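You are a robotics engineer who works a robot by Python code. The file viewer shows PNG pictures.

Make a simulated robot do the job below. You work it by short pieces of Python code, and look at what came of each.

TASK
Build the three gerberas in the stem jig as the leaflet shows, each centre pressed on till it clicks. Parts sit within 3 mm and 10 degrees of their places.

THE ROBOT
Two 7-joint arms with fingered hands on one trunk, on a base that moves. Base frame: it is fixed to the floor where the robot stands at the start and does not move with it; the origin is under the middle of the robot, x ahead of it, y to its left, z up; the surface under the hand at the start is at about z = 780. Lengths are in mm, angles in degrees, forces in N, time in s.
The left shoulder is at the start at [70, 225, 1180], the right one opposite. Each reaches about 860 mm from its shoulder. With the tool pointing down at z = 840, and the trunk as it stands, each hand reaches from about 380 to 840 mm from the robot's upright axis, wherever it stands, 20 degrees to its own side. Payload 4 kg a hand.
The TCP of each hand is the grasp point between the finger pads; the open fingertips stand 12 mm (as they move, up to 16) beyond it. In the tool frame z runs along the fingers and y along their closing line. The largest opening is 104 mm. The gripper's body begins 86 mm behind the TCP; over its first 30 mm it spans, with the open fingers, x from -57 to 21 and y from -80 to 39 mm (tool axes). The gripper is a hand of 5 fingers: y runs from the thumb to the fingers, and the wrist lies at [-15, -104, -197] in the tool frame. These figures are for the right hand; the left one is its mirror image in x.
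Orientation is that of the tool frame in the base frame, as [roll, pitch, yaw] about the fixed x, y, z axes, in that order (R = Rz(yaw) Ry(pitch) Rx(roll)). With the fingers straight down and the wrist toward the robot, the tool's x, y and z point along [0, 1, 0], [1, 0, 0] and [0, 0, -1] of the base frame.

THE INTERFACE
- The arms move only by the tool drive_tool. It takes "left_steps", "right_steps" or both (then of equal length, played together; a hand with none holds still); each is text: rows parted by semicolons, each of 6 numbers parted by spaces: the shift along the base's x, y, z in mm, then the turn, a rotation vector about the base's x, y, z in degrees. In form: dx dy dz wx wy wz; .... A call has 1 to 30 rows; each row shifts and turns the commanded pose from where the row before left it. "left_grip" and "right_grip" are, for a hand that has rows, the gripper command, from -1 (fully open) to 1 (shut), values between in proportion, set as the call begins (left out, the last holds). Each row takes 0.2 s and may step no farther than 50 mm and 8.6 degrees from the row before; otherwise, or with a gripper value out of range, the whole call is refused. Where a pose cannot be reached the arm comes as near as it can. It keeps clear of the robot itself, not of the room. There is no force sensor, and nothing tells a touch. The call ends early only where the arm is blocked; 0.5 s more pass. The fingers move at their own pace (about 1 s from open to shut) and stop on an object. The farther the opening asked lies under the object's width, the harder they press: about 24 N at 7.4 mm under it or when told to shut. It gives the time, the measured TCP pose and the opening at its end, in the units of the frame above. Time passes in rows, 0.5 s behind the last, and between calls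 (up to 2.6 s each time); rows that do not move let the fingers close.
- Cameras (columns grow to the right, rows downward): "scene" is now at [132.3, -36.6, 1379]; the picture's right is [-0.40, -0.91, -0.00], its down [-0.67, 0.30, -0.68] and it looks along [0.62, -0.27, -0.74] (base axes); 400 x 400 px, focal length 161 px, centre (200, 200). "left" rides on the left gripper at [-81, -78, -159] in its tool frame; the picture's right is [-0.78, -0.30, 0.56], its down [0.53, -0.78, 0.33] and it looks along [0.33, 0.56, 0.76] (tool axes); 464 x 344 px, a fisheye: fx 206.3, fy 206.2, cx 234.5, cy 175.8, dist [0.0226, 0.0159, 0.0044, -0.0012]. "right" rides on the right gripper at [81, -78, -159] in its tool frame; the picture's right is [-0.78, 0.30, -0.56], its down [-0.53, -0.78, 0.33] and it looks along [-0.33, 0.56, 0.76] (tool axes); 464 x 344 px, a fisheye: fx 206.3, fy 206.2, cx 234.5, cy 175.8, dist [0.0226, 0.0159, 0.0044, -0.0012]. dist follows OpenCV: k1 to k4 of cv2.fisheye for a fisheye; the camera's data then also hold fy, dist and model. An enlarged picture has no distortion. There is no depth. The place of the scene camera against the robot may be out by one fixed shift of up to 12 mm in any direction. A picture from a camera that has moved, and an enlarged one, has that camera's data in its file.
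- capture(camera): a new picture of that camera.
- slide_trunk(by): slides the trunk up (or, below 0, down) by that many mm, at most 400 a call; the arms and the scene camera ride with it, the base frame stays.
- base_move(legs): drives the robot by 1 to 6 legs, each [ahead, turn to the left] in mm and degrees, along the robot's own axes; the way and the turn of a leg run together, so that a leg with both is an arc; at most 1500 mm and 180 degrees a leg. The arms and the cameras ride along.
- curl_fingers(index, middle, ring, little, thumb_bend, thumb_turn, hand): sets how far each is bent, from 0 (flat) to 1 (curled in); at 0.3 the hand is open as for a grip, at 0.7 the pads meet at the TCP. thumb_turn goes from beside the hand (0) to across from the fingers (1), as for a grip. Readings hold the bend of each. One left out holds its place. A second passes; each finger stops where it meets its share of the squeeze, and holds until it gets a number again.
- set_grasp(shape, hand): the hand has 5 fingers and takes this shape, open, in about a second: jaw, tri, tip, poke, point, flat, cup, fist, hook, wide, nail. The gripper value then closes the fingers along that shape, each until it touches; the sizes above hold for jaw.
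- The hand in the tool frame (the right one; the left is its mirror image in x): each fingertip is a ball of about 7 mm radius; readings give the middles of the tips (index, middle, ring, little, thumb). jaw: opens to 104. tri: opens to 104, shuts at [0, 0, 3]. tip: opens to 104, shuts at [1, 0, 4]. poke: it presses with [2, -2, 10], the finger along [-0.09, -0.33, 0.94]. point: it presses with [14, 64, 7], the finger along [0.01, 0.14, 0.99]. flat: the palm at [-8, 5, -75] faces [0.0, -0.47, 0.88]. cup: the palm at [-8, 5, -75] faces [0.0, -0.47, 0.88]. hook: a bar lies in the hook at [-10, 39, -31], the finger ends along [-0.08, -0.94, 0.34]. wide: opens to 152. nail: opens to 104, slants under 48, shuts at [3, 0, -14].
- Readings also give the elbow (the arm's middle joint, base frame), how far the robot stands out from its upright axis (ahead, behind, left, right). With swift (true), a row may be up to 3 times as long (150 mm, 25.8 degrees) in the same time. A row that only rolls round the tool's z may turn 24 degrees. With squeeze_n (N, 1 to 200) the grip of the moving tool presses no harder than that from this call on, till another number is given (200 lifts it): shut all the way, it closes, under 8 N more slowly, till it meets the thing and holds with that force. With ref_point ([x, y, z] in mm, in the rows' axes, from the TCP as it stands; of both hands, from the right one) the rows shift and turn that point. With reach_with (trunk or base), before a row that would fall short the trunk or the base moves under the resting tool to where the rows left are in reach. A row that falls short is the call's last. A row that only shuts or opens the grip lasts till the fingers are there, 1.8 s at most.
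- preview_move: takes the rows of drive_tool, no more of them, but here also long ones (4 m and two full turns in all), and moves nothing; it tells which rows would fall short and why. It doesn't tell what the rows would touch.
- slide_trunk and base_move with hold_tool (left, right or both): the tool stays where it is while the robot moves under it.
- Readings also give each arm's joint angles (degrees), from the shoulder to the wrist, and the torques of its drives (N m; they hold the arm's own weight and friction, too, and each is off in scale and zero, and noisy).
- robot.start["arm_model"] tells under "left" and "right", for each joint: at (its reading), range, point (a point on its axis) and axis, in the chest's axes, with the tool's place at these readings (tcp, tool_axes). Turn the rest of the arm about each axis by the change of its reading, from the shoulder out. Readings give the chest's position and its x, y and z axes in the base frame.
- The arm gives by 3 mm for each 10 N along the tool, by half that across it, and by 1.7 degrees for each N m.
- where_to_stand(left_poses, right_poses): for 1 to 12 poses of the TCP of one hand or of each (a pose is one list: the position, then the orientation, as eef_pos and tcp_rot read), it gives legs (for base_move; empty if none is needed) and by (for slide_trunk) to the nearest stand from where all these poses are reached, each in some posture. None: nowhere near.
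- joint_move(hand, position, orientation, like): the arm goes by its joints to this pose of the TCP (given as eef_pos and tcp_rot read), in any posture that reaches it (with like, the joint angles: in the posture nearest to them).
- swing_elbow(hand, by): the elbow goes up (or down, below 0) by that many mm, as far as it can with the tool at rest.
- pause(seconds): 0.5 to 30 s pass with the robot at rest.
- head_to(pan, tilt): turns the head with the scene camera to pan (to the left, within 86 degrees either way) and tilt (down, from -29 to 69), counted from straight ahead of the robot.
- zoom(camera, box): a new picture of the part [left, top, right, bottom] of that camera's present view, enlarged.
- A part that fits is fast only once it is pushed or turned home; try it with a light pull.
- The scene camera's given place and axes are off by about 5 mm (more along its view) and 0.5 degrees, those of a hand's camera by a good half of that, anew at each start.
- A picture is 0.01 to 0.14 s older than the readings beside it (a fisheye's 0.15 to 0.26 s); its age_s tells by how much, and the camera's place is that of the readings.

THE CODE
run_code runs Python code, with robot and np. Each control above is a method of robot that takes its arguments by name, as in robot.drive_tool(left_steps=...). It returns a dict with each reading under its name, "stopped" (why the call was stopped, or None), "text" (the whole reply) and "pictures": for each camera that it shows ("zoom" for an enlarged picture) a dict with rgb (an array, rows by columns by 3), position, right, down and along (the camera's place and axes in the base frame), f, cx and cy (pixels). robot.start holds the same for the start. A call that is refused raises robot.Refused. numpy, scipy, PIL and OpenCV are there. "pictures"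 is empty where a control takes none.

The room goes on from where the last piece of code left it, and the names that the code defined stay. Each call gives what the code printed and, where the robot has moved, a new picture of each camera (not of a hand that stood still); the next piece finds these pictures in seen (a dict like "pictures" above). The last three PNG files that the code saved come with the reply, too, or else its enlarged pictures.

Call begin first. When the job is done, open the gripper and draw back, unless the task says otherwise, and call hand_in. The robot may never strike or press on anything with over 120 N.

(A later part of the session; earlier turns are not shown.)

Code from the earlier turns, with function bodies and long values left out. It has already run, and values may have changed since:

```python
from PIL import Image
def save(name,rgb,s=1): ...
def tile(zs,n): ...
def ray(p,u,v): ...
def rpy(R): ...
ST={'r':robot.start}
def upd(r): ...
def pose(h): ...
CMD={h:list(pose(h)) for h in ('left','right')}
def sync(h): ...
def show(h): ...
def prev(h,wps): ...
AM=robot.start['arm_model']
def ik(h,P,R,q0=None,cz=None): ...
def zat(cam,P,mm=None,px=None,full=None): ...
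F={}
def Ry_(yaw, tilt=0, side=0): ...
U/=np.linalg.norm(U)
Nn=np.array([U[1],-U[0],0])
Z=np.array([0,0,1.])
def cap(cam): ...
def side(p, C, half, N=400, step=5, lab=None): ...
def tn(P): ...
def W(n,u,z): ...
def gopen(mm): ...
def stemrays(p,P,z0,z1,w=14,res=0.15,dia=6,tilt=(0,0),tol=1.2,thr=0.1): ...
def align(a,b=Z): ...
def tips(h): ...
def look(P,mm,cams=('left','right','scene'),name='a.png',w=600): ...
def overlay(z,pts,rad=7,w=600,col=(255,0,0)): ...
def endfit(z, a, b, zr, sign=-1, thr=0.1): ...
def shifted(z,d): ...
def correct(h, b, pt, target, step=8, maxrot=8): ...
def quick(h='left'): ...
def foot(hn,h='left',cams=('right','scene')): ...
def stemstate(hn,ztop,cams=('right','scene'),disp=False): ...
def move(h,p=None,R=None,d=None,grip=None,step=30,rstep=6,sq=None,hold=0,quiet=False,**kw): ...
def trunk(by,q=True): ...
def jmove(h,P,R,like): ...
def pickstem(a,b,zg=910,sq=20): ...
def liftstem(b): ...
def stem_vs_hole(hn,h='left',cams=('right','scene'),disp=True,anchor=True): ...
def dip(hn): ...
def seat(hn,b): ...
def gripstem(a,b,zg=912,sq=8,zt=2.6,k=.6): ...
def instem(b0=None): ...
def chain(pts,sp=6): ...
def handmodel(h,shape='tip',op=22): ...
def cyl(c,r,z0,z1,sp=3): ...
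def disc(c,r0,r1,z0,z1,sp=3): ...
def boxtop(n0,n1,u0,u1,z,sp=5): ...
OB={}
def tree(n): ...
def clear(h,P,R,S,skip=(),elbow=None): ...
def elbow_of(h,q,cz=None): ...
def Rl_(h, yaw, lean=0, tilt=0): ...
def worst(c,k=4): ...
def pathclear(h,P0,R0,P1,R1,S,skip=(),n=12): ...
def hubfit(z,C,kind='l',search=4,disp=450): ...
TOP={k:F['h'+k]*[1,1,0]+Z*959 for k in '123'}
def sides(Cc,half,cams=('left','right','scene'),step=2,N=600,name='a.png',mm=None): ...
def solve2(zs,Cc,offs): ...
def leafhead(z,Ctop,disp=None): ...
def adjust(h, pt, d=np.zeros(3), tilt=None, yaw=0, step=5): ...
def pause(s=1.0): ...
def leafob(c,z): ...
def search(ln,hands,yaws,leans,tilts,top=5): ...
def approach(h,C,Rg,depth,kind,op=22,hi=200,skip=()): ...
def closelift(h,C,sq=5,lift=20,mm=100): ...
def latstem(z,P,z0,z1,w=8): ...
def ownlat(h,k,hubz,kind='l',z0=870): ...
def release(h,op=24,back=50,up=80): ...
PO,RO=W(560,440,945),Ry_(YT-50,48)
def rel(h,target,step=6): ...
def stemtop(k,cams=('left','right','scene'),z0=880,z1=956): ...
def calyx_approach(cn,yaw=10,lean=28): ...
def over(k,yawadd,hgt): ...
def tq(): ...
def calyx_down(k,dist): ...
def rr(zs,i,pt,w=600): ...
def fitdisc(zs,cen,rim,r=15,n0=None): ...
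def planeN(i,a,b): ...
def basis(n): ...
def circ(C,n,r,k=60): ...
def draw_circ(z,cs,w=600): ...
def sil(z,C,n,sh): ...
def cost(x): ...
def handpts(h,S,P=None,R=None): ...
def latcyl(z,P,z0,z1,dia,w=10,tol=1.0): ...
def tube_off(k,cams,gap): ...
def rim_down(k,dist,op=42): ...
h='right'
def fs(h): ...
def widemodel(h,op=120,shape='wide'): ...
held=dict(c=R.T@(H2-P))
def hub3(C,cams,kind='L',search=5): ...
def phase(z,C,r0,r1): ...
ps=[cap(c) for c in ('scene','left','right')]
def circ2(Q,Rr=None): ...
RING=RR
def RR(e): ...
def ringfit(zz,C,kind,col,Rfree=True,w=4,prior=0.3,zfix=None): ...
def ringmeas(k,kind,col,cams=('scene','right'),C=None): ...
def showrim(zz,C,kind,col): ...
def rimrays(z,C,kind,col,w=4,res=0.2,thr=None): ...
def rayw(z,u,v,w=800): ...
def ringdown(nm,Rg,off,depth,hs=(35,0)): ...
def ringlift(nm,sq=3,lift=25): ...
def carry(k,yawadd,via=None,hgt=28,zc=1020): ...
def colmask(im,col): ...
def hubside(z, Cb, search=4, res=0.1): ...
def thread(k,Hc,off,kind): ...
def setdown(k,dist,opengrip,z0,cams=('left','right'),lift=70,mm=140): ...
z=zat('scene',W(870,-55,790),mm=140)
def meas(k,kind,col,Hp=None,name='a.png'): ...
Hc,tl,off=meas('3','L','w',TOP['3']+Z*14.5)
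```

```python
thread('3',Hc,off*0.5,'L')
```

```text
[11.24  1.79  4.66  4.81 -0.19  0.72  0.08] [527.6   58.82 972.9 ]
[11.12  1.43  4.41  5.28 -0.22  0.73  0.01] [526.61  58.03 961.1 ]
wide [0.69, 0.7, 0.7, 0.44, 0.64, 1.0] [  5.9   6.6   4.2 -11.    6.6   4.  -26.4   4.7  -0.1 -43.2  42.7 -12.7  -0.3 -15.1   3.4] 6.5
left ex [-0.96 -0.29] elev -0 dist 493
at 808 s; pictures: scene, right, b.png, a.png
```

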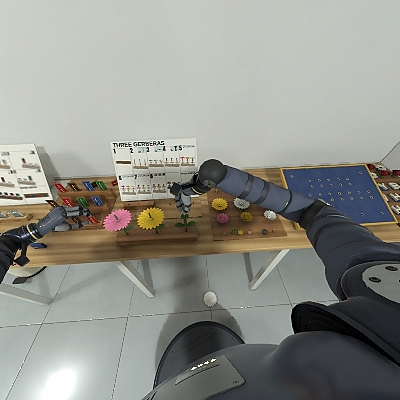

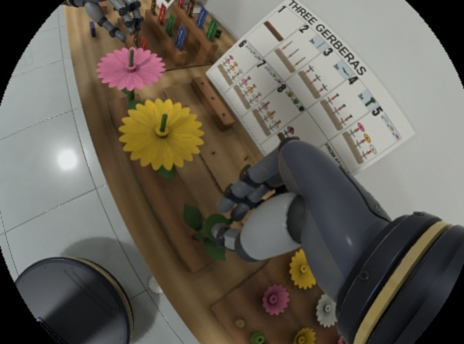

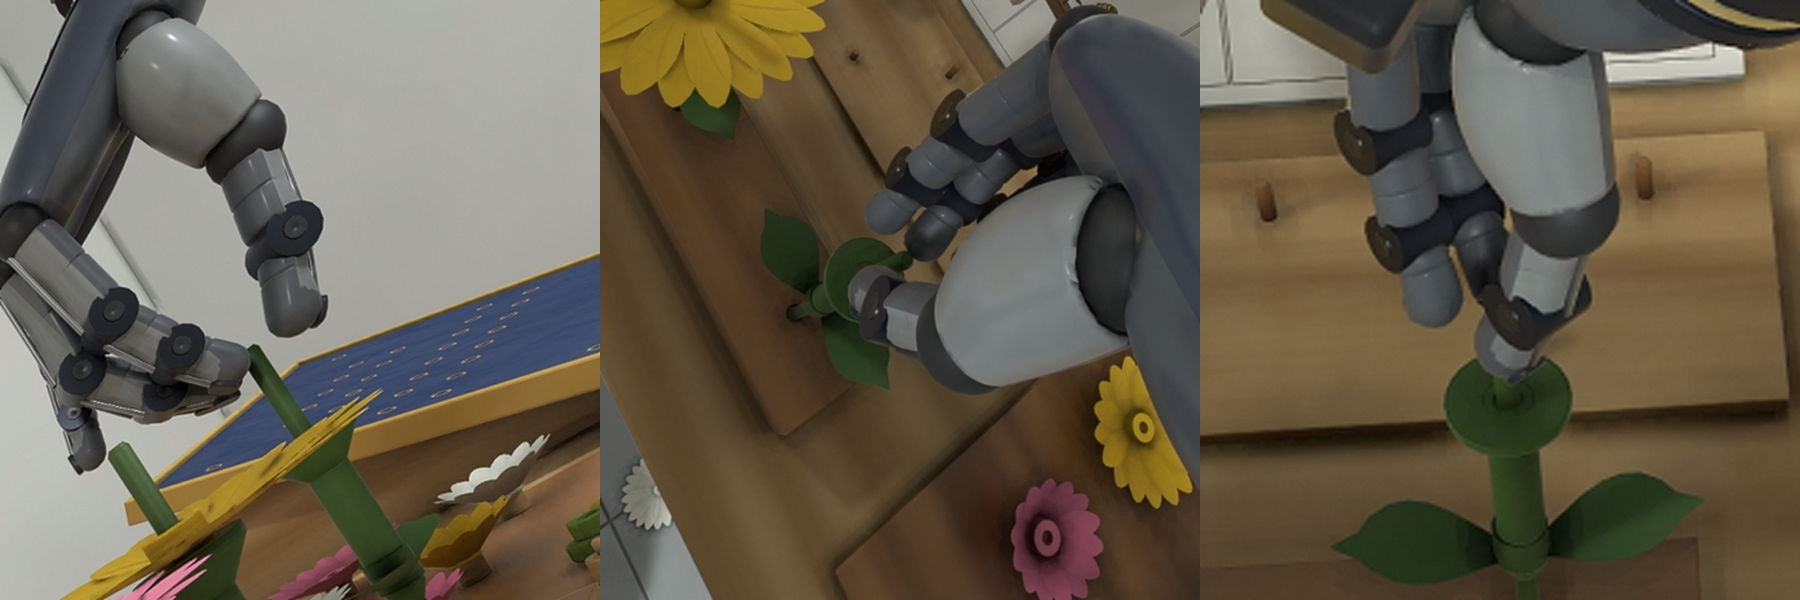

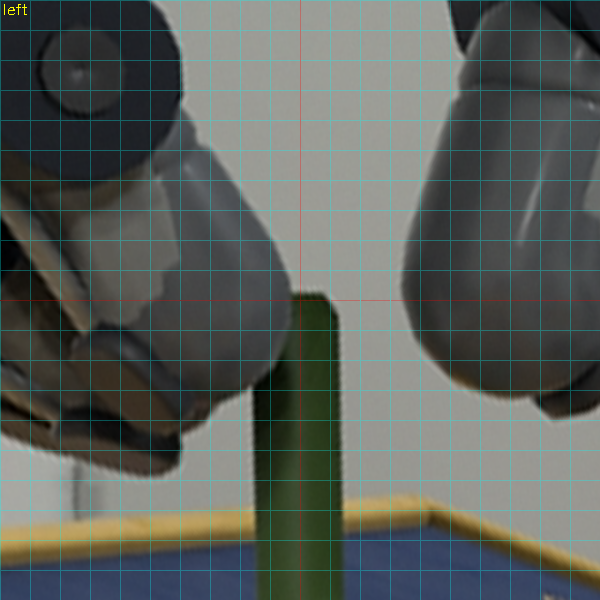

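```python
move(h,grip=-0.3,hold=3,quiet=True); pause(0.5); move(h,d=Z*70,step=10); pause(0.8)
p=cap('scene'); o,d=ray(p,209,298) if True else None
Pf=o+d*(5-o[2])/d[2]; print(Pf,tn(Pf))
zs=look(Pf,260,cams=('scene','right','left'))
print({k:v for k,v in ST['r'].items() if k not in('pictures','text') and not k.startswith('left') and not k.startswith('right')})
print({k:(v if k not in('pictures','arm_model') else None) for k,v in robot.start.items() if not k.startswith('left') and not k.startswith('right')})
```

```text
right t 812.1 pos [ 515.8 -126.5 1031.8] err [-3.38  1.46 -0.51] rerr [ 0.31 -0.42  0.12] open 96.1 q [ 54.  41. -44. 117.  56. -87.  45.]
[ 384.64 -199.16    5.  ] [429.69 -54.58   5.  ]
{'stopped': None, 't': 812.9, 'trunk travel left (down, up)': [-722.0, 218.0], 'robot x, y, heading': [-0.6, 1.0, -0.2], 'stands out': [722.0, 270.0, 481.0, 510.0], 'chest position': [0.1, -0.8, 1225.1], 'chest axes': [[1.0, 0.0, -0.0002], [0.0, 1.0, 0.0], [0.0002, 0.0, 1.0]], 'head pan, tilt': [-23.9, 47.4]}
{'stopped': None, 'text': 't: 0.0\nleft_eef_pos: [610.9, 63.6, 1033.2]\nleft_tcp_rot: [180.0, 0.0, 90.0]\nleft_opening: 103.8\nleft_shape: jaw\nleft_bend: [0.3, 0.3, 0.3, 0.3, 0.3, 0.97]\nleft_fingertips: [[-5.8, 58.3, 3.2], [11.0, 58.8, 3.7], [27.9, 59.3, -0.6], [43.1, 57.1, -19.3], [-0.1, -58.3, 2.4]]\nleft_joint angles: [56.8, 4.5, -31.5, 94.7, 14.6, -109.0, 33.7]\nleft_joint torques: [16.15, -2.82, 3.31, 3.21, -0.43, 0.79, -0.07]\nleft_elbow: [354.5, 239.9, 1014.1]\nright_eef_pos: [371.2, -353.2, 1106.0]\nright_tcp_rot: [180.0, 0.0, 90.0]\nright_opening: 103.4\nright_shape: jaw\nright_bend: [0.3, 0.3, 0.3, 0.3, 0.3, 0.97]\nright_fingertips: [[5.8, 57.9, 3.2], [-11.8, 59.4, 3.6], [-28.6, 58.2, 0.2], [-43.5, 56.8, -19.2], [0.1, -59.1, 1.8]]\nright_joint angles: [9.1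, 75.9, 30.1, 137.0, 82.5, -100.1, 39.4]\nright_joint torques: [4.55, 7.15, 3.44, -0.95, -0.34, 0.71, 0.07]\nright_elbow: [95.3, -547.8, 1113.0]\ntrunk travel left (down, up): [-675.0, 265.0]\nrobot x, y, heading: [-0.6, 1.0, -0.2]\nstands out: [687.0, 270.0, 308.0, 623.0]\nchest position: [0.6, -0.4, 1179.0]\nchest axes: [[1.0, 0.0, -0.0002], [0.0, 1.0, 0.0002], [0.0002, -0.0002, 1.0]]\nhead pan, tilt: [-23.9, 47.4]', 't': 0.0, 'trunk travel left (down, up)': [-675.0, 265.0], 'robot x, y, heading': [-0.6, 1.0, -0.2], 'stands out': [687.0, 270.0, 308.0, 623.0], 'chest position': [0.6, -0.4, 1179.0], 'chest axes': [[1.0, 0.0, -0.0002], [0.0, 1.0, 0.0002], [0.0002, -0.0002, 1.0]], 'head pan, tilt': [-23.9, 47.4], 'pictures': None, 'arm_model': None}
at 813 s; pictures: scene, right, a.png
```

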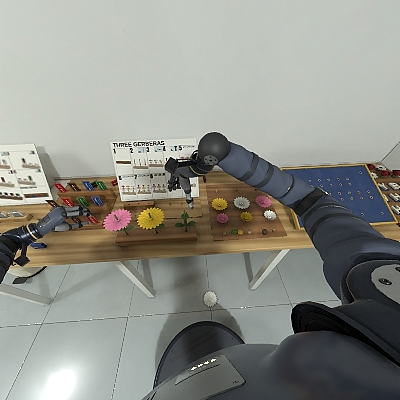

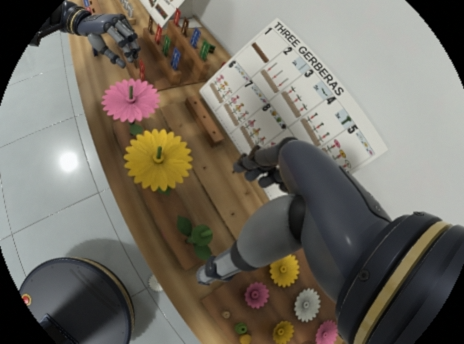

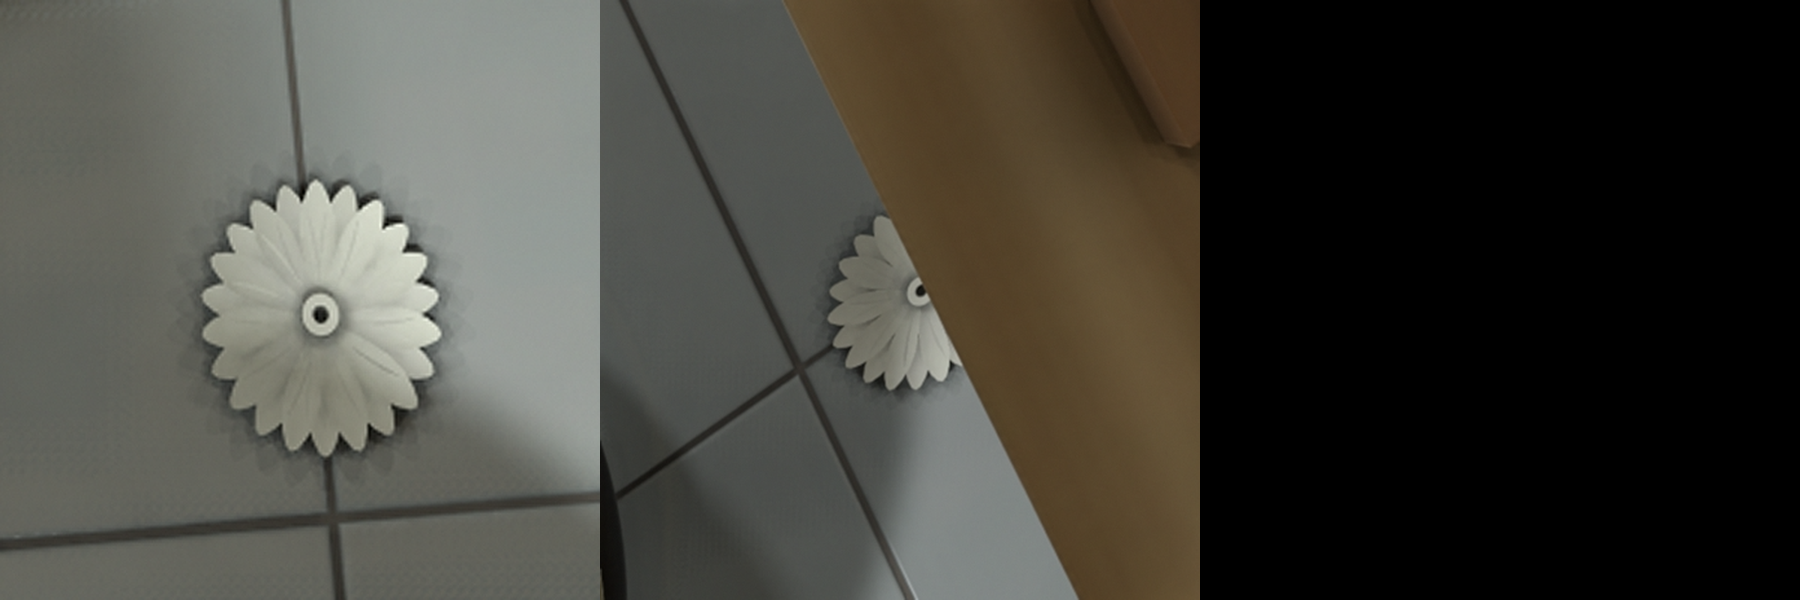

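```python
p=cap('scene')
def onp(p,u,v,z):
    o,d=ray(p,u,v); return o+d*(z-o[2])/d[2]
for nm,u,v,z in (('edge',60,263,780),('edge',209,254,780),('edge',300,249,780),('legfootL',151,296,0),('legfootR',252,288,0),('legtopR',284,252,740),('legtopL',120,264,740)):
    print(nm,tn(onp(p,u,v,z)))
Hf,sc,d=hubfit(zat('scene',Pf,mm=80),Pf*[1,1,0]+Z*9,'L',14); print(Hf,tn(Hf),sc)
F['floor']=Hf
for hh in ('right','left'):
  for yaw in (-60,-30,0,30,60,90):
    R=Ry_(yaw); r=robot.where_to_stand(**{hh+'_poses':[list(map(float,np.r_[Hf[:2],10,rpy(R)])),list(map(float,np.r_[Hf[:2],120,rpy(R)]))]})
    q=ik(hh,np.r_[Hf[:2],10],R,q0=[40,40,-30,90,40,-60,20] if hh=='right' else [40,20,-30,90,30,-80,20],cz=520)
    print(hh,yaw,r['text'].replace('\n',' ')[:150],q)
print(np.array(AM['right']['range']))
```

```text
edge [438.26 569.01 780.  ]
edge [433.11 -35.42 780.  ]
edge [ 427.69 -418.03  780.  ]
legfootL [474.52 394.28   0.  ]
legfootR [ 476.73 -402.97    0.  ]
legtopR [ 436.59 -368.41  740.  ]
legtopL [433.84 343.46 740.  ]
[ 375.19 -204.41    9.  ] [422.62 -62.76   9.  ] 0.25229915976524353
right -60 legs: [] by: -600.0 (array([-11.,   4., -22., 108., -37., -90.,  80.]), 0.0, 25)
right -30 legs: [] by: -600.0 (array([-13.,  20., -28., 115., -22., -77.,  66.]), 0.0, 29)
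right 0 legs: [] by: -600.0 (array([  1.,  47., -51., 116.,  -5., -60.,  67.]), 0.0, 28)
right 30 legs: [] by: -600.0 (array([  8.,  56., -55., 113.,  16., -38.,  36.]), 0.0, 31)
right 60 legs: [] by: -600.0 (array([ 12.,  56., -52., 106.,  61., -35., -27.]), 0.0, 38)
right 90 legs: [] by: -700.0 (array([ 18.,  51., -51.,  97.,  84., -54., -70.]), 0.0, 47)
left -60 legs: [[0.0, -90.0], [75.0, 0.0], [0.0, 90.0]] by: -700.0 (array([ 34.,  -2., -82.,  77.,  20., -50.,  22.]), 0.0, 21)
left -30 legs: [[0.0, 63.4], [-167.7, 0.0], [0.0, -63.4]] by: -700.0 (array([ 29.,  -7., -83.,  76.,  -2., -65.,  58.]), 0.0, 16)
left 0 legs: [[0.0, 63.4], [-167.7, 0.0], [0.0, -63.4]] by: -700.0 (array([ 27., -16., -82.,  67., -13., -82.,  84.]), 0.0, 7)
left 30 legs: [[0.0, 76.0], [-309.2, 0.0], [0.0, -76.0]] by: -700.0 (array([ 34., -23., -90.,  57.,   0., -95., 115.]), 15.6, 0)
left 60 legs: [[0.0, -60.0]] by: -700.0 (array([  38.,  -23.,  -90.,   56.,   15., -104.,  141.]), 52.7, 0)
left 90 legs: [[0.0, -90.0], [225.0, 0.0], [0.0, 75.0]] by: -700.0 (array([  43.,  -23.,  -90.,   53.,   37., -107.,  169.]), 76.6, 0)
[[ -66.  170.]
 [ -23.  147.]
 [-147.  147.]
 [   2.  144.]
 [-164.  164.]
 [-115.  115.]
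 [-172.  172.]]
at 813 s; pictures: scene, 2375_zoom.png
```

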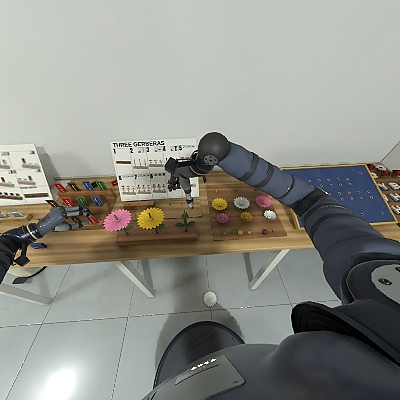

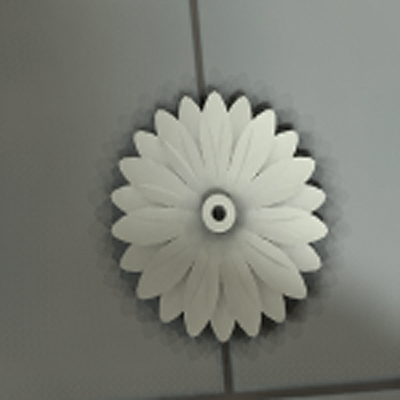

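```python
SAVE={'left':[CMD['left'][0].copy(),CMD['left'][1].copy(),list(ST['r']['left_joint angles'])],'right':[CMD['right'][0].copy(),CMD['right'][1].copy(),list(ST['r']['right_joint angles'])],'chest':ST['r']['chest position'][2]}
for P,yaw in (((200,-480,1030),0),((200,-480,1030),20),((260,-330,1030),20),((250,-400,1000),30),((150,-500,1000),-20)):
    R=Ry_(yaw); q=ik('right',np.array(P,float),R); el=elbow_of('right',q[0]); Sm=widemodel('right',104); Cw=P+Sm[:,:3]@R.T
    print(P,yaw,q,'elbow',tn(el),'max n',(Cw@Nn+Sm[:,3]).max().round())
for P,R in (((430,380,1020),RO),((380,400,1000),RO),((350,420,1020),Ry_(-30,30))):
    q=ik('left',np.array(P,float),R); el=elbow_of('left',q[0]); Sm=handmodel('left','tri',24); Cw=P+Sm[:,:3]@R.T
    print(P,q,'elbow',tn(el),'max n',(Cw@Nn+Sm[:,3]).max().round())
for yaw in (20,30,45,60):
    R=Ry_(yaw); q=ik('right',np.r_[Hf[:2],10],R,q0=[10,56,-52,106,40,-35,0],cz=600); c=np.array(ST['r']['chest position']); el=elbow_of('right',q[0])-c+[0,0,600]
    print(yaw,q,'elbow',tn(el),el)
```

```text
(200, -480, 1030) 0 (array([-44.,  29.,  86., 137.,  85., -96., -13.]), 0.0, 7) elbow [  23.44 -420.76 1023.53] max n 438.0
(200, -480, 1030) 20 (array([-45.,  34.,  85., 130.,  96., -98., -31.]), 0.0, 14) elbow [  39.48 -440.03 1038.37] max n 440.0
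(260, -330, 1030) 20 (array([-66.,  53.,  77., 144.,  93., -69.,  -3.]), 42.8, 0) elbow [  82.81 -503.18 1146.65] max n 444.0
(250, -400, 1000) 30 (array([-41.,  36.,  67., 139.,  89., -92., -26.]), 0.0, 5) elbow [  63.02 -439.73 1026.73] max n 456.0
(150, -500, 1000) -20 (array([-45.,  16.,  89., 140.,  74., -94.,  -9.]), 0.0, 4) elbow [ -25.43 -367.04 1004.48] max n 388.0
(430, 380, 1020) (array([  0.,  48.,  24.,  86., 130., -91., -75.]), 0.0, 24) elbow [ -80.67  476.34 1010.33] max n 301.0
(380, 400, 1000) (array([-12.,  48.,  32.,  88., 133., -94., -80.]), 0.0, 21) elbow [-124.39  462.07 1013.27] max n 248.0
(350, 420, 1020) (array([-26.,  31.,  59., 123.,  98., -77., -43.]), 0.0, 21) elbow [-179.2   369.9   974.27] max n 211.0
20 (array([  4.,  46., -56.,  99.,  -0., -34.,  50.]), 0.0, 45) elbow [ 247.1  -389.46  360.31] [  97.92 -450.72  360.31]
30 (array([  5.,  47., -56.,  97.,  11., -28.,  33.]), 0.0, 47) elbow [ 252.13 -392.06  364.8 ] [ 101.76 -454.9   364.8 ]
45 (array([  7.,  48., -55.,  94.,  40., -24.,  -5.]), 0.0, 50) elbow [ 261.07 -393.3   370.27] [ 109.72 -459.13  370.27]
60 (array([  8.,  47., -51.,  90.,  67., -30., -43.]), 0.0, 54) elbow [ 265.11 -388.06  367.75] [ 115.31 -455.61  367.75]
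at 813 s; pictures: none, as the robot has not moved
```

```python
wp=[((420,-440,1050),Ry_(10)),((200,-620,1040),Ry_(-10)),((60,-640,1000),Ry_(-20))]
q=ST['r']['right_joint angles']
for P,R in wp:
    q,e,m=ik('right',np.array(P,float),R,q0=q); el=elbow_of('right',q); Sm=widemodel('right',104); Cw=P+Sm[:,:3]@R.T
    print(P,q,e,m,'elbow',tn(el),'max n',(Cw@Nn+Sm[:,3]).max().round())
prev('right',wp)
prev('left',[(CMD['left'][0]+Z*100,RO),((430,400,1010),RO)])
```

```text
(420, -440, 1050) [-20.  68.  40. 121.  76. -79.   7.] 0.0 23 elbow [ 228.01 -487.77 1115.04] max n 633.0
(200, -620, 1040) [-42.  40.  88. 112.  78. -96. -21.] 0.0 19 elbow [  71.38 -456.43 1046.41] max n 482.0
(60, -640, 1000) [-47.  24. 100. 108.  79. -96. -34.] 0.0 19 elbow [  -8.   -405.41 1027.56] max n 351.0
every row is in reach
right fingertips at the last pose, as now bent (base frame): [[111.0, -653.0, 997.0], [106.0, -669.0, 996.0], [100.0, -685.0, 999.0], [92.0, -698.0, 1016.0], [2.0, -620.0, 997.0]]
every row is in reach
left fingertips at the last pose, as now bent (base frame): [[427.0, 380.0, 1022.0], [444.0, 386.0, 1021.0], [438.0, 450.0, 1042.0], [448.0, 459.0, 1045.0], [427.0, 408.0, 993.0]]
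at 813 s; pictures: scene
```

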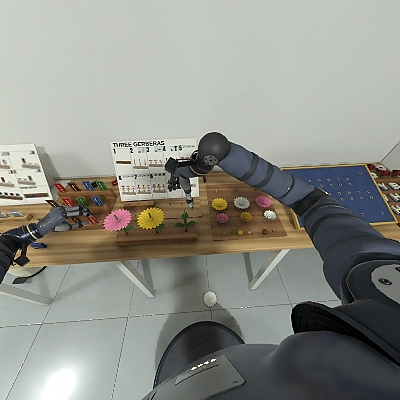

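```python
move('left',d=Z*100,step=25,quiet=True); move('left',(430,400,1010),RO,step=35)
for P,R in wp: move('right',np.array(P,float),R,step=35)
pause(0.8)
for hh in CMD: print(hh,'elbow',tn(np.array(ST['r'][hh+'_elbow'])),'tcp',tn(pose(hh)[0]))
print(ST['r']['stands out'])
ps=[cap(c) for c in ('scene','left','right')]
save('a.png',tile([np.array(Image.fromarray(p['rgb']).resize((800,int(800*p['rgb'].shape[0]/p['rgb'].shape[1])))) for p in ps[1:]],2))
save('b.png',np.array(Image.fromarray(ps[0]['rgb']).resize((900,900),Image.LANCZOS)))
```

```text
left t 816.3 pos [ 429.5  397.9 1008.5] err [-0.5 -2.1 -1.5] rerr [-0.06 -0.13 -0.16] open 23.1 q [ -5.  60.  14.  81. 144. -85. -88.]
right t 818.8 pos [ 418.4 -438.5 1049.8] err [-1.6  1.5 -0.2] rerr [0.1  0.02 0.2 ] open 96.1 q [ 33. 112. -43. 121.  97. -38.   9.]
right t 821.1 pos [ 197.4 -619.6 1039.1] err [-2.6  0.4 -0.9] rerr [ 0.03 -0.41  0.1 ] open 96.1 q [ 66. 141. -87. 112. 124. -39. -33.]
['right hand out of reach, approached as far as the arm can: row 3 (row 3: joint 2, 5 at its end (1 is at the shoulder); short by 20.0 mm and 2.0 degrees)']
right t 823.3 pos [ 133.2 -629.9 1021.6] err [0. 0. 0.] rerr [0. 0. 0.] open 96.1 q [ 48. 147. -96. 111. 163. -28. -69.]
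Traceback (most recent call last):
  File "code147", line 3, in <module>
    for P,R in wp: move('right',np.array(P,float),R,step=35)
                   ~~~~^^^^^^^^^^^^^^^^^^^^^^^^^^^^^^^^^^^^^
  File "code33", line 15, in move
    print(bad); pause(0.5); sync(h); OFF[h]=np.zeros(3); show(h); raise RuntimeError('stopped')
                                                                  ^^^^^^^^^^^^^^^^^^^^^^^^^^^^^
RuntimeError: stopped
at 823 s; pictures: scene, right, left
```

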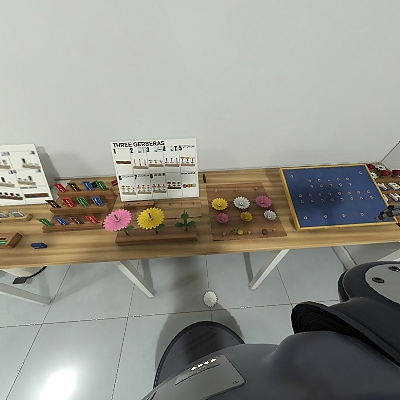

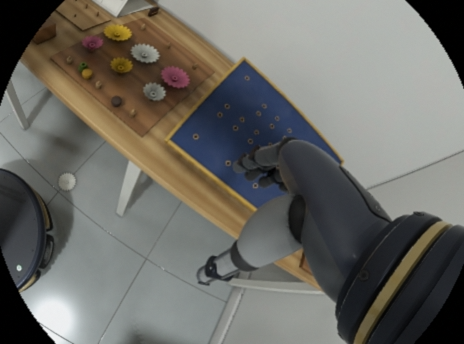

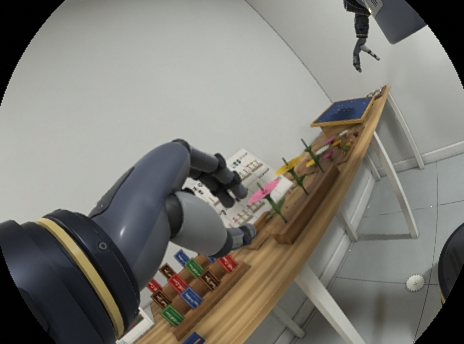

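```python
p=cap('right')
for u,v in ((228,310),(215,340),(236,290)): print(onp(p,u,v,0))
print(ST['r']['right_elbow'])
r=upd(robot.swing_elbow(hand='right',by=-250)); pause(0.6); sync('right'); show('right'); print(ST['r']['right_elbow'],tn(np.array(ST['r']['right_elbow'])),ST['r']['stands out'])
```

```text
[ -147.08 -1295.3      0.  ]
[ -346.95 -1223.71     0.  ]
[  -11.31 -1341.6      0.  ]
[-132.7, -423.3, 1402.2]
right t 824.4 pos [ 133.2 -629.8 1021.6] err [0. 0. 0.] rerr [0. 0. 0.] open 96.1 q [ 48. 147. -96. 111. 163. -28. -69.]
[-132.7, -423.3, 1402.2] [  21.13 -443.11 1402.2 ] [478.0, 270.0, 658.0, 696.0]
at 824 s; pictures: scene
```

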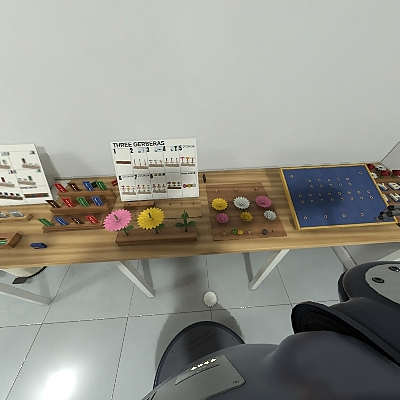

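```python
c=np.array(ST['r']['chest position'])
for P,yaw in (((220,-480,980),0),((220,-480,980),-20),((150,-520,930),-20),((150,-450,850),0),((130,-470,830),-10),((200,-380,830),20)):
    R=Ry_(yaw); q,e,m=ik('right',np.array(P,float),R,q0=[-10,40,-40,110,0,-50,50],cz=1425); el=elbow_of('right',q)-c+[0,0,1425]; Sm=widemodel('right',30); Cw=P+Sm[:,:3]@R.T
    print(P,yaw,q,e,m,'elbow',el,'max n',(Cw@Nn+Sm[:,3]).max().round())
```

```text
(220, -480, 980) 0 [ 17. 103. -96. 117. -63. -28. 149.] 0.0 23 elbow [  51.83 -550.86 1476.99] max n 427.0
(220, -480, 980) -20 [ 14. 101. -92. 122. -38. -41. 141.] 0.0 22 elbow [  58.7  -552.59 1467.03] max n 414.0
(150, -520, 930) -20 [ -5.  95. -89. 109. -58. -47. 164.] 0.0 8 elbow [  70.98 -555.33 1433.89] max n 362.0
(150, -450, 850) 0 [-17.  79. -75.  99. -70. -42. 151.] 0.0 21 elbow [  50.87 -545.1  1345.23] max n 351.0
(130, -470, 830) -10 [-22.  75. -72.  94. -67. -45. 156.] 0.0 16 elbow [  36.72 -538.68 1326.54] max n 333.0
(200, -380, 830) 20 [-15.  73. -65.  98. -74. -25. 133.] 0.0 39 elbow [  48.59 -535.13 1312.97] max n 381.0
at 824 s; pictures: none, as the robot has not moved
```

```python
h='right'
move(h,grip=gopen(30)-0.0,hold=2,quiet=True)
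trunk(195)
P=np.array([160,-470,950.]); R=Ry_(10)
q,e,m=ik('right',P,R,q0=[-10,90,-80,110,-60,-40,150]); print(q,e,m)
jmove(h,P,R,q)
print(ST['r']['chest position'],ST['r']['stands out'])
for hh in CMD: print(hh,'elbow',tn(np.array(ST['r'][hh+'_elbow'])),'tcp',tn(pose(hh)[0]))
```

```text
[ -8.  99. -86. 112. -83. -40. 159.] 0.0 13
right t 836.5 pos [ 160.5 -470.1  951.1] err [ 0.5 -0.1  1.1] rerr [ 0.02 -0.1  -0.3 ] open 43.4 q [ -4.  99. -88. 112. -83. -40. 158.]
[1.6, 0.8, 1421.3] [478.0, 270.0, 657.0, 612.0]
left elbow [-103.95  507.75 1257.2 ] tcp [ 266.88  521.23 1204.8 ]
right elbow [ 260.5  -495.51 1455.  ] tcp [ 312.52 -386.11  951.1 ]
at 836 s; pictures: scene, right, left
```

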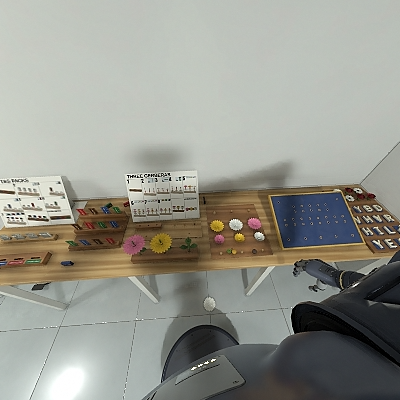

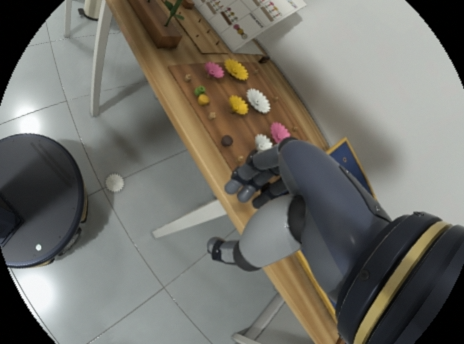

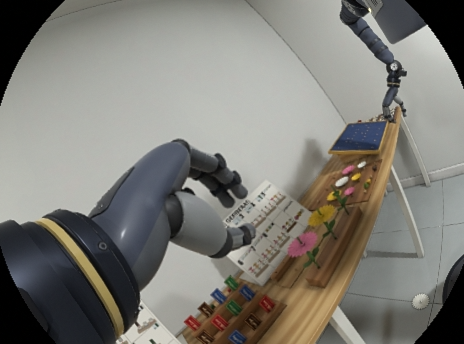

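```python
move(h,(160,-440,880),Ry_(15),step=20); print(tn(np.array(ST['r'][h+'_elbow'])))
trunk(-350); show(h); print(ST['r']['chest position'],ST['r']['stopped'])
ps=[cap(c) for c in ('scene','left','right')]
trunk(-340); show(h); print(ST['r']['chest position'],ST['r']['stopped'])
save('a.png',tile([np.array(Image.fromarray(p['rgb']).resize((500,500))) for p in ps],3))
```

```text
right t 837.6 pos [ 159.7 -440.4  879.5] err [-0.3 -0.4 -0.5] rerr [ 0.12 -0.07 -0.1 ] open 43.4 q [ -4.  86. -87. 103. -83. -37. 152.]
[ 253.06 -496.43 1377.9 ]
right t 842.9 pos [ 160.3 -439.7  530. ] err [0.3 0.3 0. ] rerr [ 0.12 -0.07 -0.2 ] open 43.4 q [ -7.  86. -83. 103. -83. -37. 152.]
[0.4, -1.2, 1074.8] None
right t 847.9 pos [ 159.6 -441.2  190.5] err [-0.4 -1.2  0.5] rerr [ 0.12 -0.07 -0.2 ] open 43.4 q [ -8.  86. -83. 103. -83. -37. 152.]
[-0.1, -0.0, 733.0] None
at 848 s; pictures: scene, right, left, a.png
```

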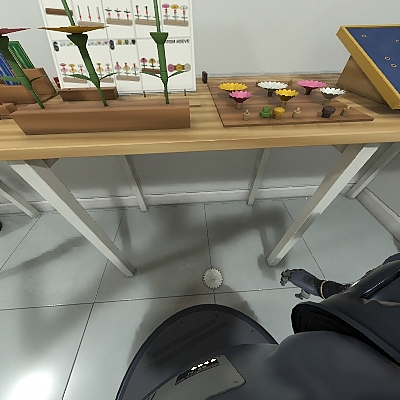

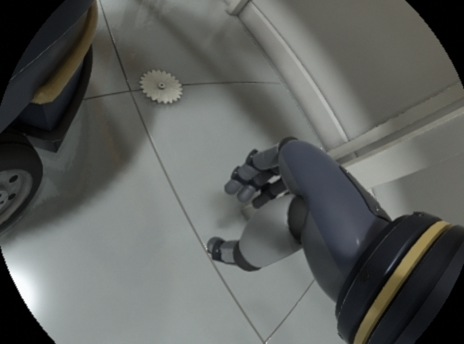

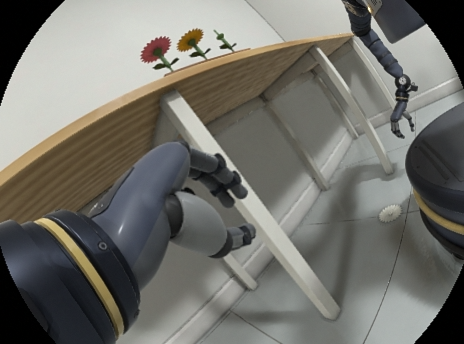

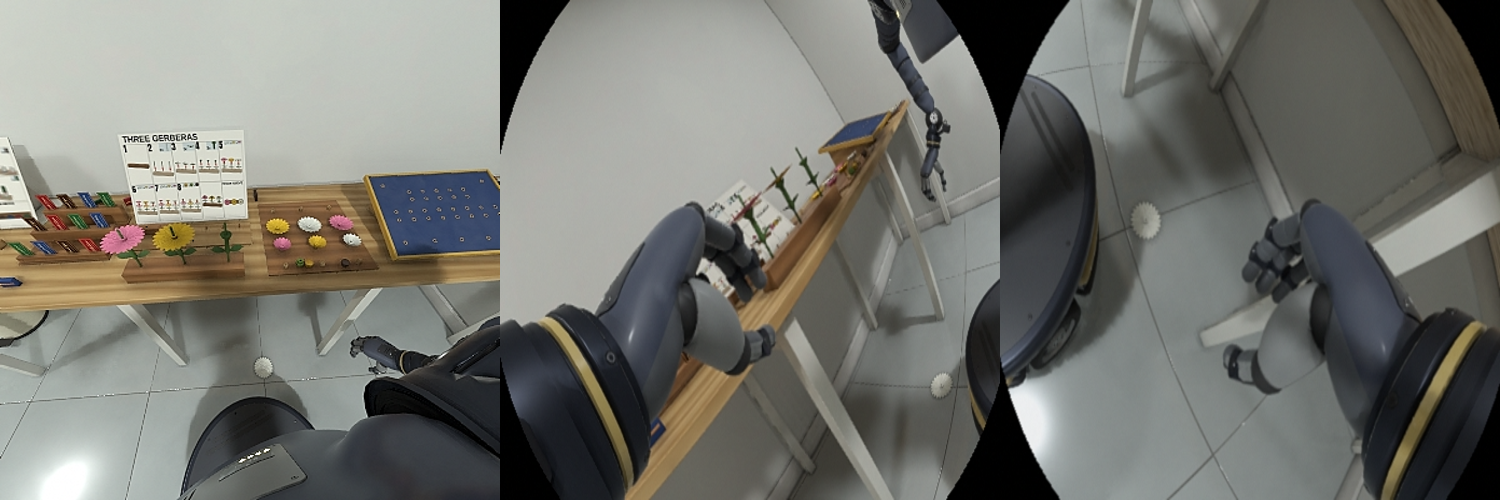

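```python
Rf=Ry_(35)
prev(h,[(np.array([375,-204,170.]),Rf)])
move(h,(375,-204,170),Rf,step=20); print(tn(np.array(ST['r'][h+'_elbow'])))
r=upd(robot.set_grasp(shape='nail',hand=h)); fs(h)
for op in (48,36,28,22,16):
    move(h,grip=gopen(op),hold=4,sq=5,quiet=True); pause(0.5); print(op,end=' '); fs(h)
P,R=pose(h)
zs=look(P+R@[0,0,-12],90,cams=('left','right','scene'))
z=zat('scene',W(515,-176,795),mm=90); z2=zat('scene',W(515,-300,795),mm=90); save('b.png',tile([np.array(Image.fromarray(x['rgb']).resize((700,700),Image.LANCZOS)) for x in (z,z2)],2)); VIEWS_C=[z,z2]
```

```text
every row is in reach
right fingertips at the last pose, as now bent (base frame): [[395.0, -183.0, 166.0], [405.0, -197.0, 166.0], [415.0, -211.0, 169.0], [425.0, -220.0, 182.0], [350.0, -222.0, 167.0]]
right t 851.6 pos [ 374.3 -203.5  171.1] err [-0.7  0.5  1.1] rerr [-0.13 -0.34  0.1 ] open 43.4 q [ 36.  56. -95. 103.  -3. -26.  66.]
[ 344.58 -391.62  564.8 ]
nail [0.33, 0.91, 0.92, 0.93, 0.34, 0.97] [ -0.3  54.9   2.7  -9.4  -4.5 -43.9 -25.1  -6.6 -51.2 -37.3  -8.2 -57.4  -0.3 -55.9   2.8] 93.9
48 nail [0.6, 0.93, 0.95, 0.96, 0.38, 1.0] [  0.3  31.2 -14.1  -9.6  -4.1 -47.4 -25.   -6.6 -55.4 -36.   -7.3 -62.7   1.4 -32.4 -13.6] 48.1
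36 nail [0.67, 0.93, 0.95, 0.96, 0.47, 1.0] [  2.2  24.8 -14.   -9.6  -4.1 -47.4 -25.   -6.6 -55.4 -37.   -8.  -62.8   2.5 -25.7 -15. ] 36.0
28 nail [0.71, 0.93, 0.95, 0.96, 0.5, 1.0] [  1.8  21.2 -13.9  -9.6  -4.1 -47.4 -25.   -6.6 -55.4 -35.7  -8.2 -61.9   1.7 -22.6 -15.2] 28.1
22 nail [0.72, 0.93, 0.95, 0.96, 0.5, 1.0] [  2.6  17.9 -14.   -9.6  -4.1 -47.4 -25.   -6.6 -55.4 -37.   -8.2 -61.    2.7 -18.9 -15.3] 23.0
16 nail [0.73, 0.93, 0.95, 0.96, 0.5, 1.0] [  3.6  14.7 -12.8  -9.6  -4.1 -47.4 -25.   -7.4 -55.6 -36.5  -7.7 -61.3   2.2 -15.7 -14.9] 16.4
at 864 s; pictures: scene, right, a.png, b.png
```

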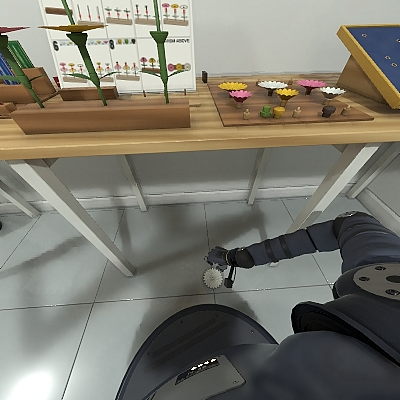

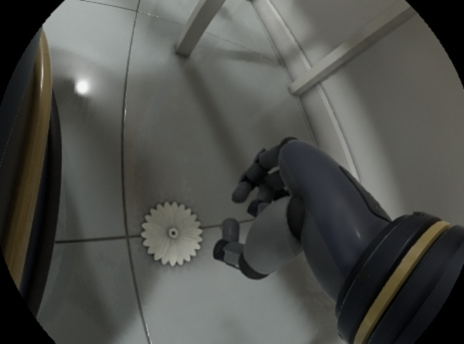

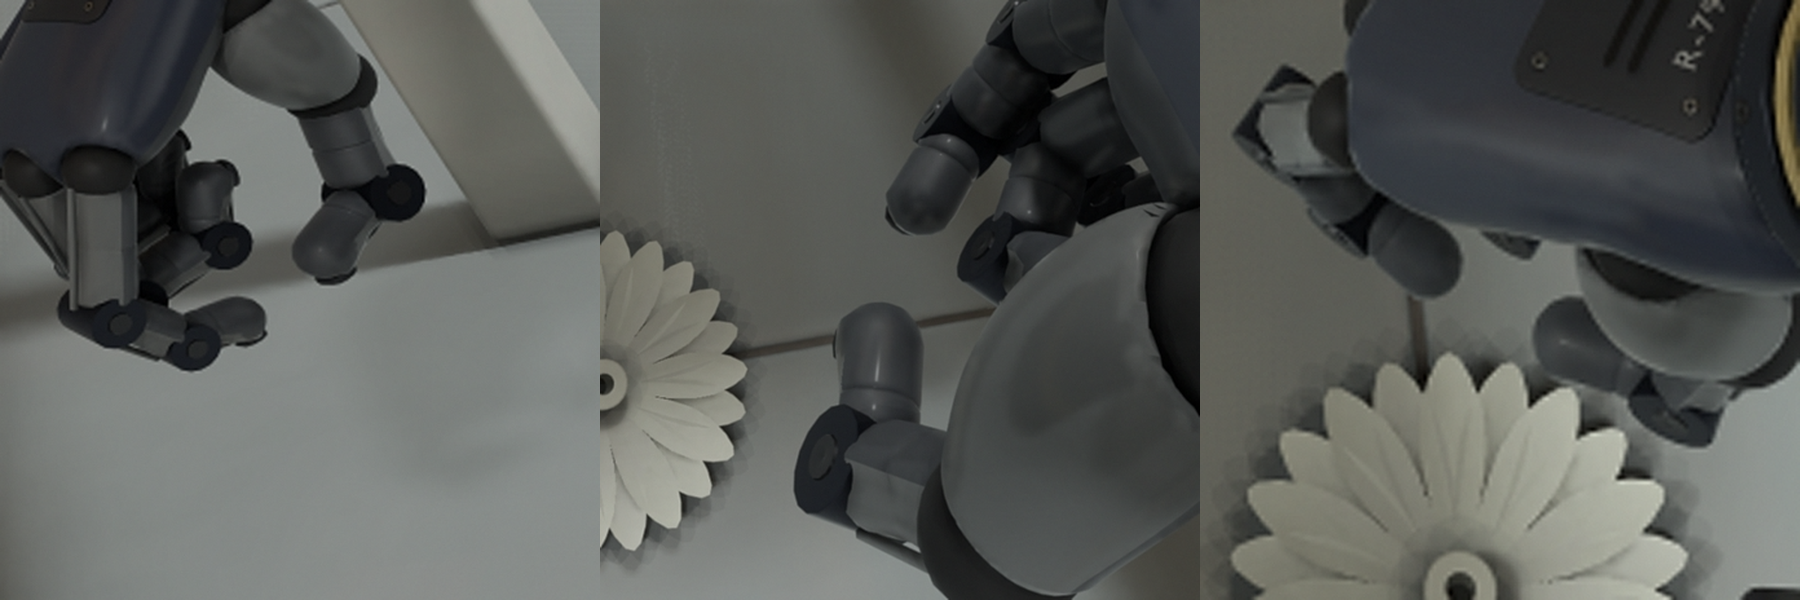

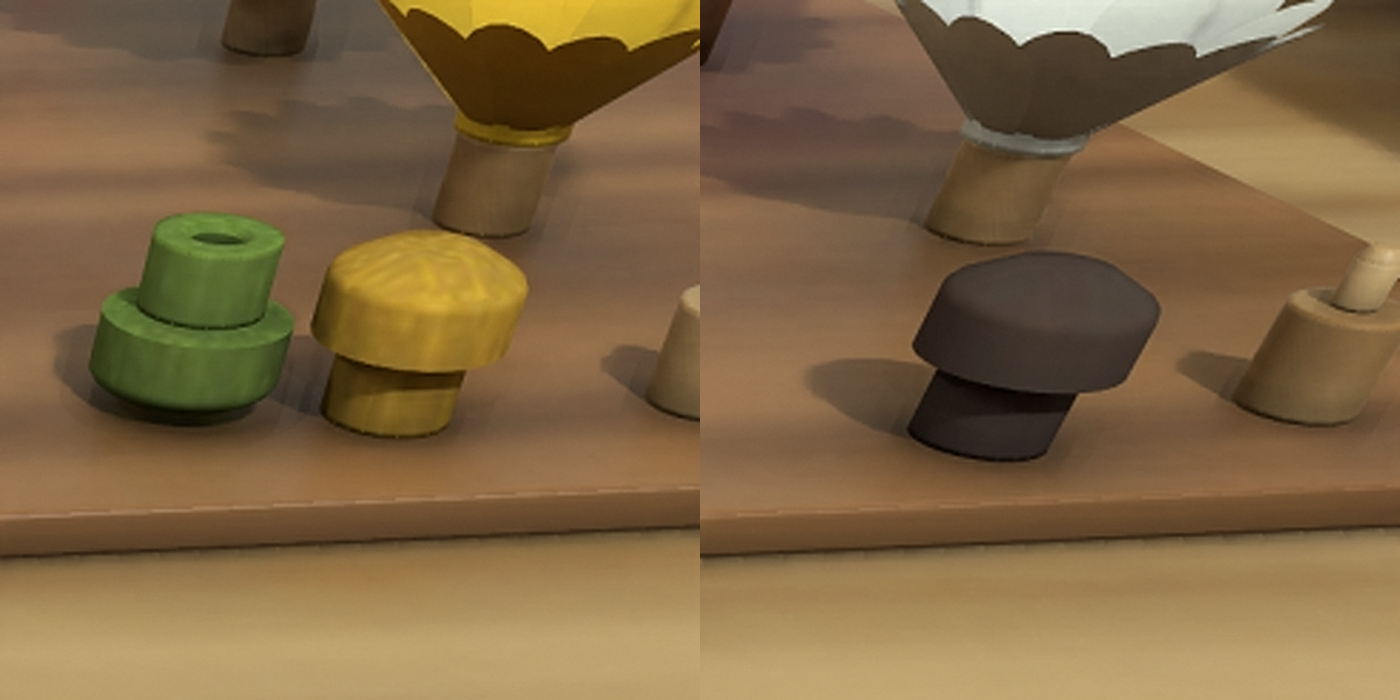

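```python
move(h,grip=gopen(30),hold=2,quiet=True)
trunk(-95); show(h)
Hm,e=hub3(F['floor'],('right','scene'),search=8); print(Hm,e)
F['floor']=np.r_[Hm[:2],9] if abs(Hm[2]-9)<3 else F['floor']
PIN=np.array([2.6,-0.5,-14.])
rel(h,F['floor']+Z*25-Rf@PIN,step=8); show(h); fs(h)
z=zat('right',F['floor'],mm=50); Hh,sc,d=hubfit(z,F['floor'],'L',5); print(Hh,sc)
zs=look(F['floor']+Z*8,110,cams=('left','right','scene'))
```

```text
right t 867.5 pos [ 374.5 -203.    75.6] err [-0.5  1.   0.6] rerr [-0.05 -0.28  0.1 ] open 29.5 q [ 37.  56. -97. 102.  -4. -26.  68.]
right [-0.41  2.14  0.  ] 0.28
scene [-0.28 -0.26  0.  ] 0.27
[ 372.   -202.2    17.47] [0.78 0.78]
right miss [-0.24 -0.77  0.6 ]
right t 869.8 pos [ 376.6 -206.9   20.6] err [-0.99  0.36  1.2 ] rerr [-0.05 -0.28  0.1 ] open 29.5 q [ 30.  50. -92.  90. -11. -20.  71.]
nail [0.7, 0.93, 0.95, 0.96, 0.5, 1.0] [  2.   22.  -12.6  -9.6  -4.1 -47.4 -25.   -7.4 -55.6 -36.5  -7.7 -61.3   2.7 -23.2 -15.5] 29.5
[ 374.54 -203.26    9.  ] 0.26161548495292664
at 870 s; pictures: scene, right, left, a.png
```

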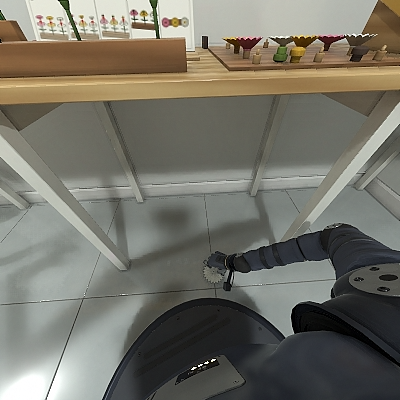

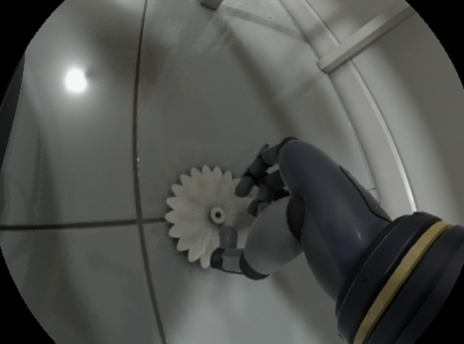

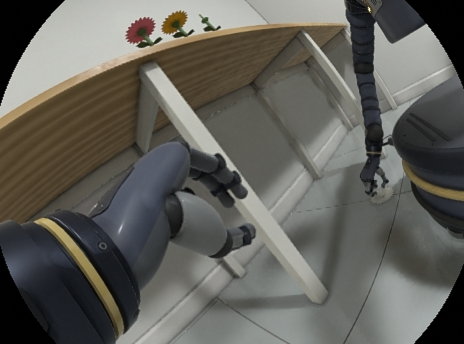

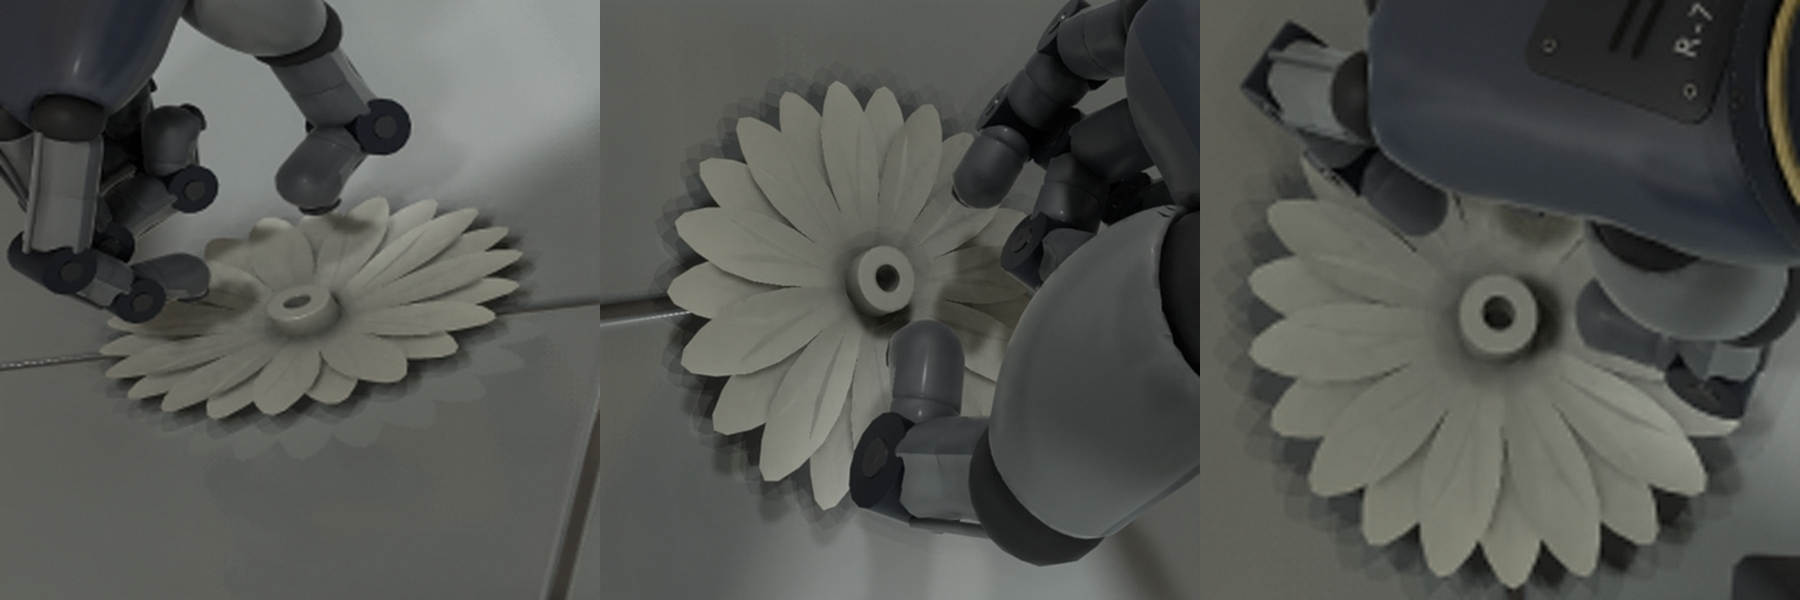

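```python
def tq(): print(np.array(ST['r'][h+'_joint torques']),pose(h)[0],np.array(ST['r'][h+'_fingertips'])[[0,4]].ravel())
e=Hh-(pose(h)[0]+pose(h)[1]@PIN); e[2]=0; print(e)
move(h,d=e-Z*18,step=4,quiet=True); pause(0.5); tq()
for i in range(3):
    move(h,d=-Z*2,step=2,quiet=True); pause(0.5); tq()
z=zat('right',F['floor'],mm=50); Hh,sc,d=hubfit(z,F['floor'],'L',5); print(Hh,sc,pose(h)[1].T@(Hh-pose(h)[0]))
zs=look(F['floor'],80,cams=('left','right','scene'))
```

```text
[-0.09  1.78  0.  ]
[ 6.45  3.92  2.6   5.56 -0.13  0.34  0.05] [ 377.8 -204.     2.6] [  2.   22.  -12.6   2.7 -23.2 -15.5]
[ 6.87  3.56  2.48  5.75 -0.14  0.36  0.1 ] [ 377.  -205.2   -0.1] [  2.   22.  -12.6   2.7 -23.2 -15.5]
[ 6.73  3.82  2.59  5.49 -0.12  0.33  0.06] [ 377.1 -205.    -2. ] [  2.   22.  -12.6   2.7 -23.2 -15.5]
[ 6.    3.95  2.21  4.76 -0.11  0.21  0.04] [ 377.7 -204.5   -2. ] [  2.4  21.6 -14.3   2.7 -23.2 -15.5]
[ 376.74 -204.76    9.  ] 0.2657652199268341 [  0.3   -0.88 -11.01]
at 875 s; pictures: scene, right, a.png
```

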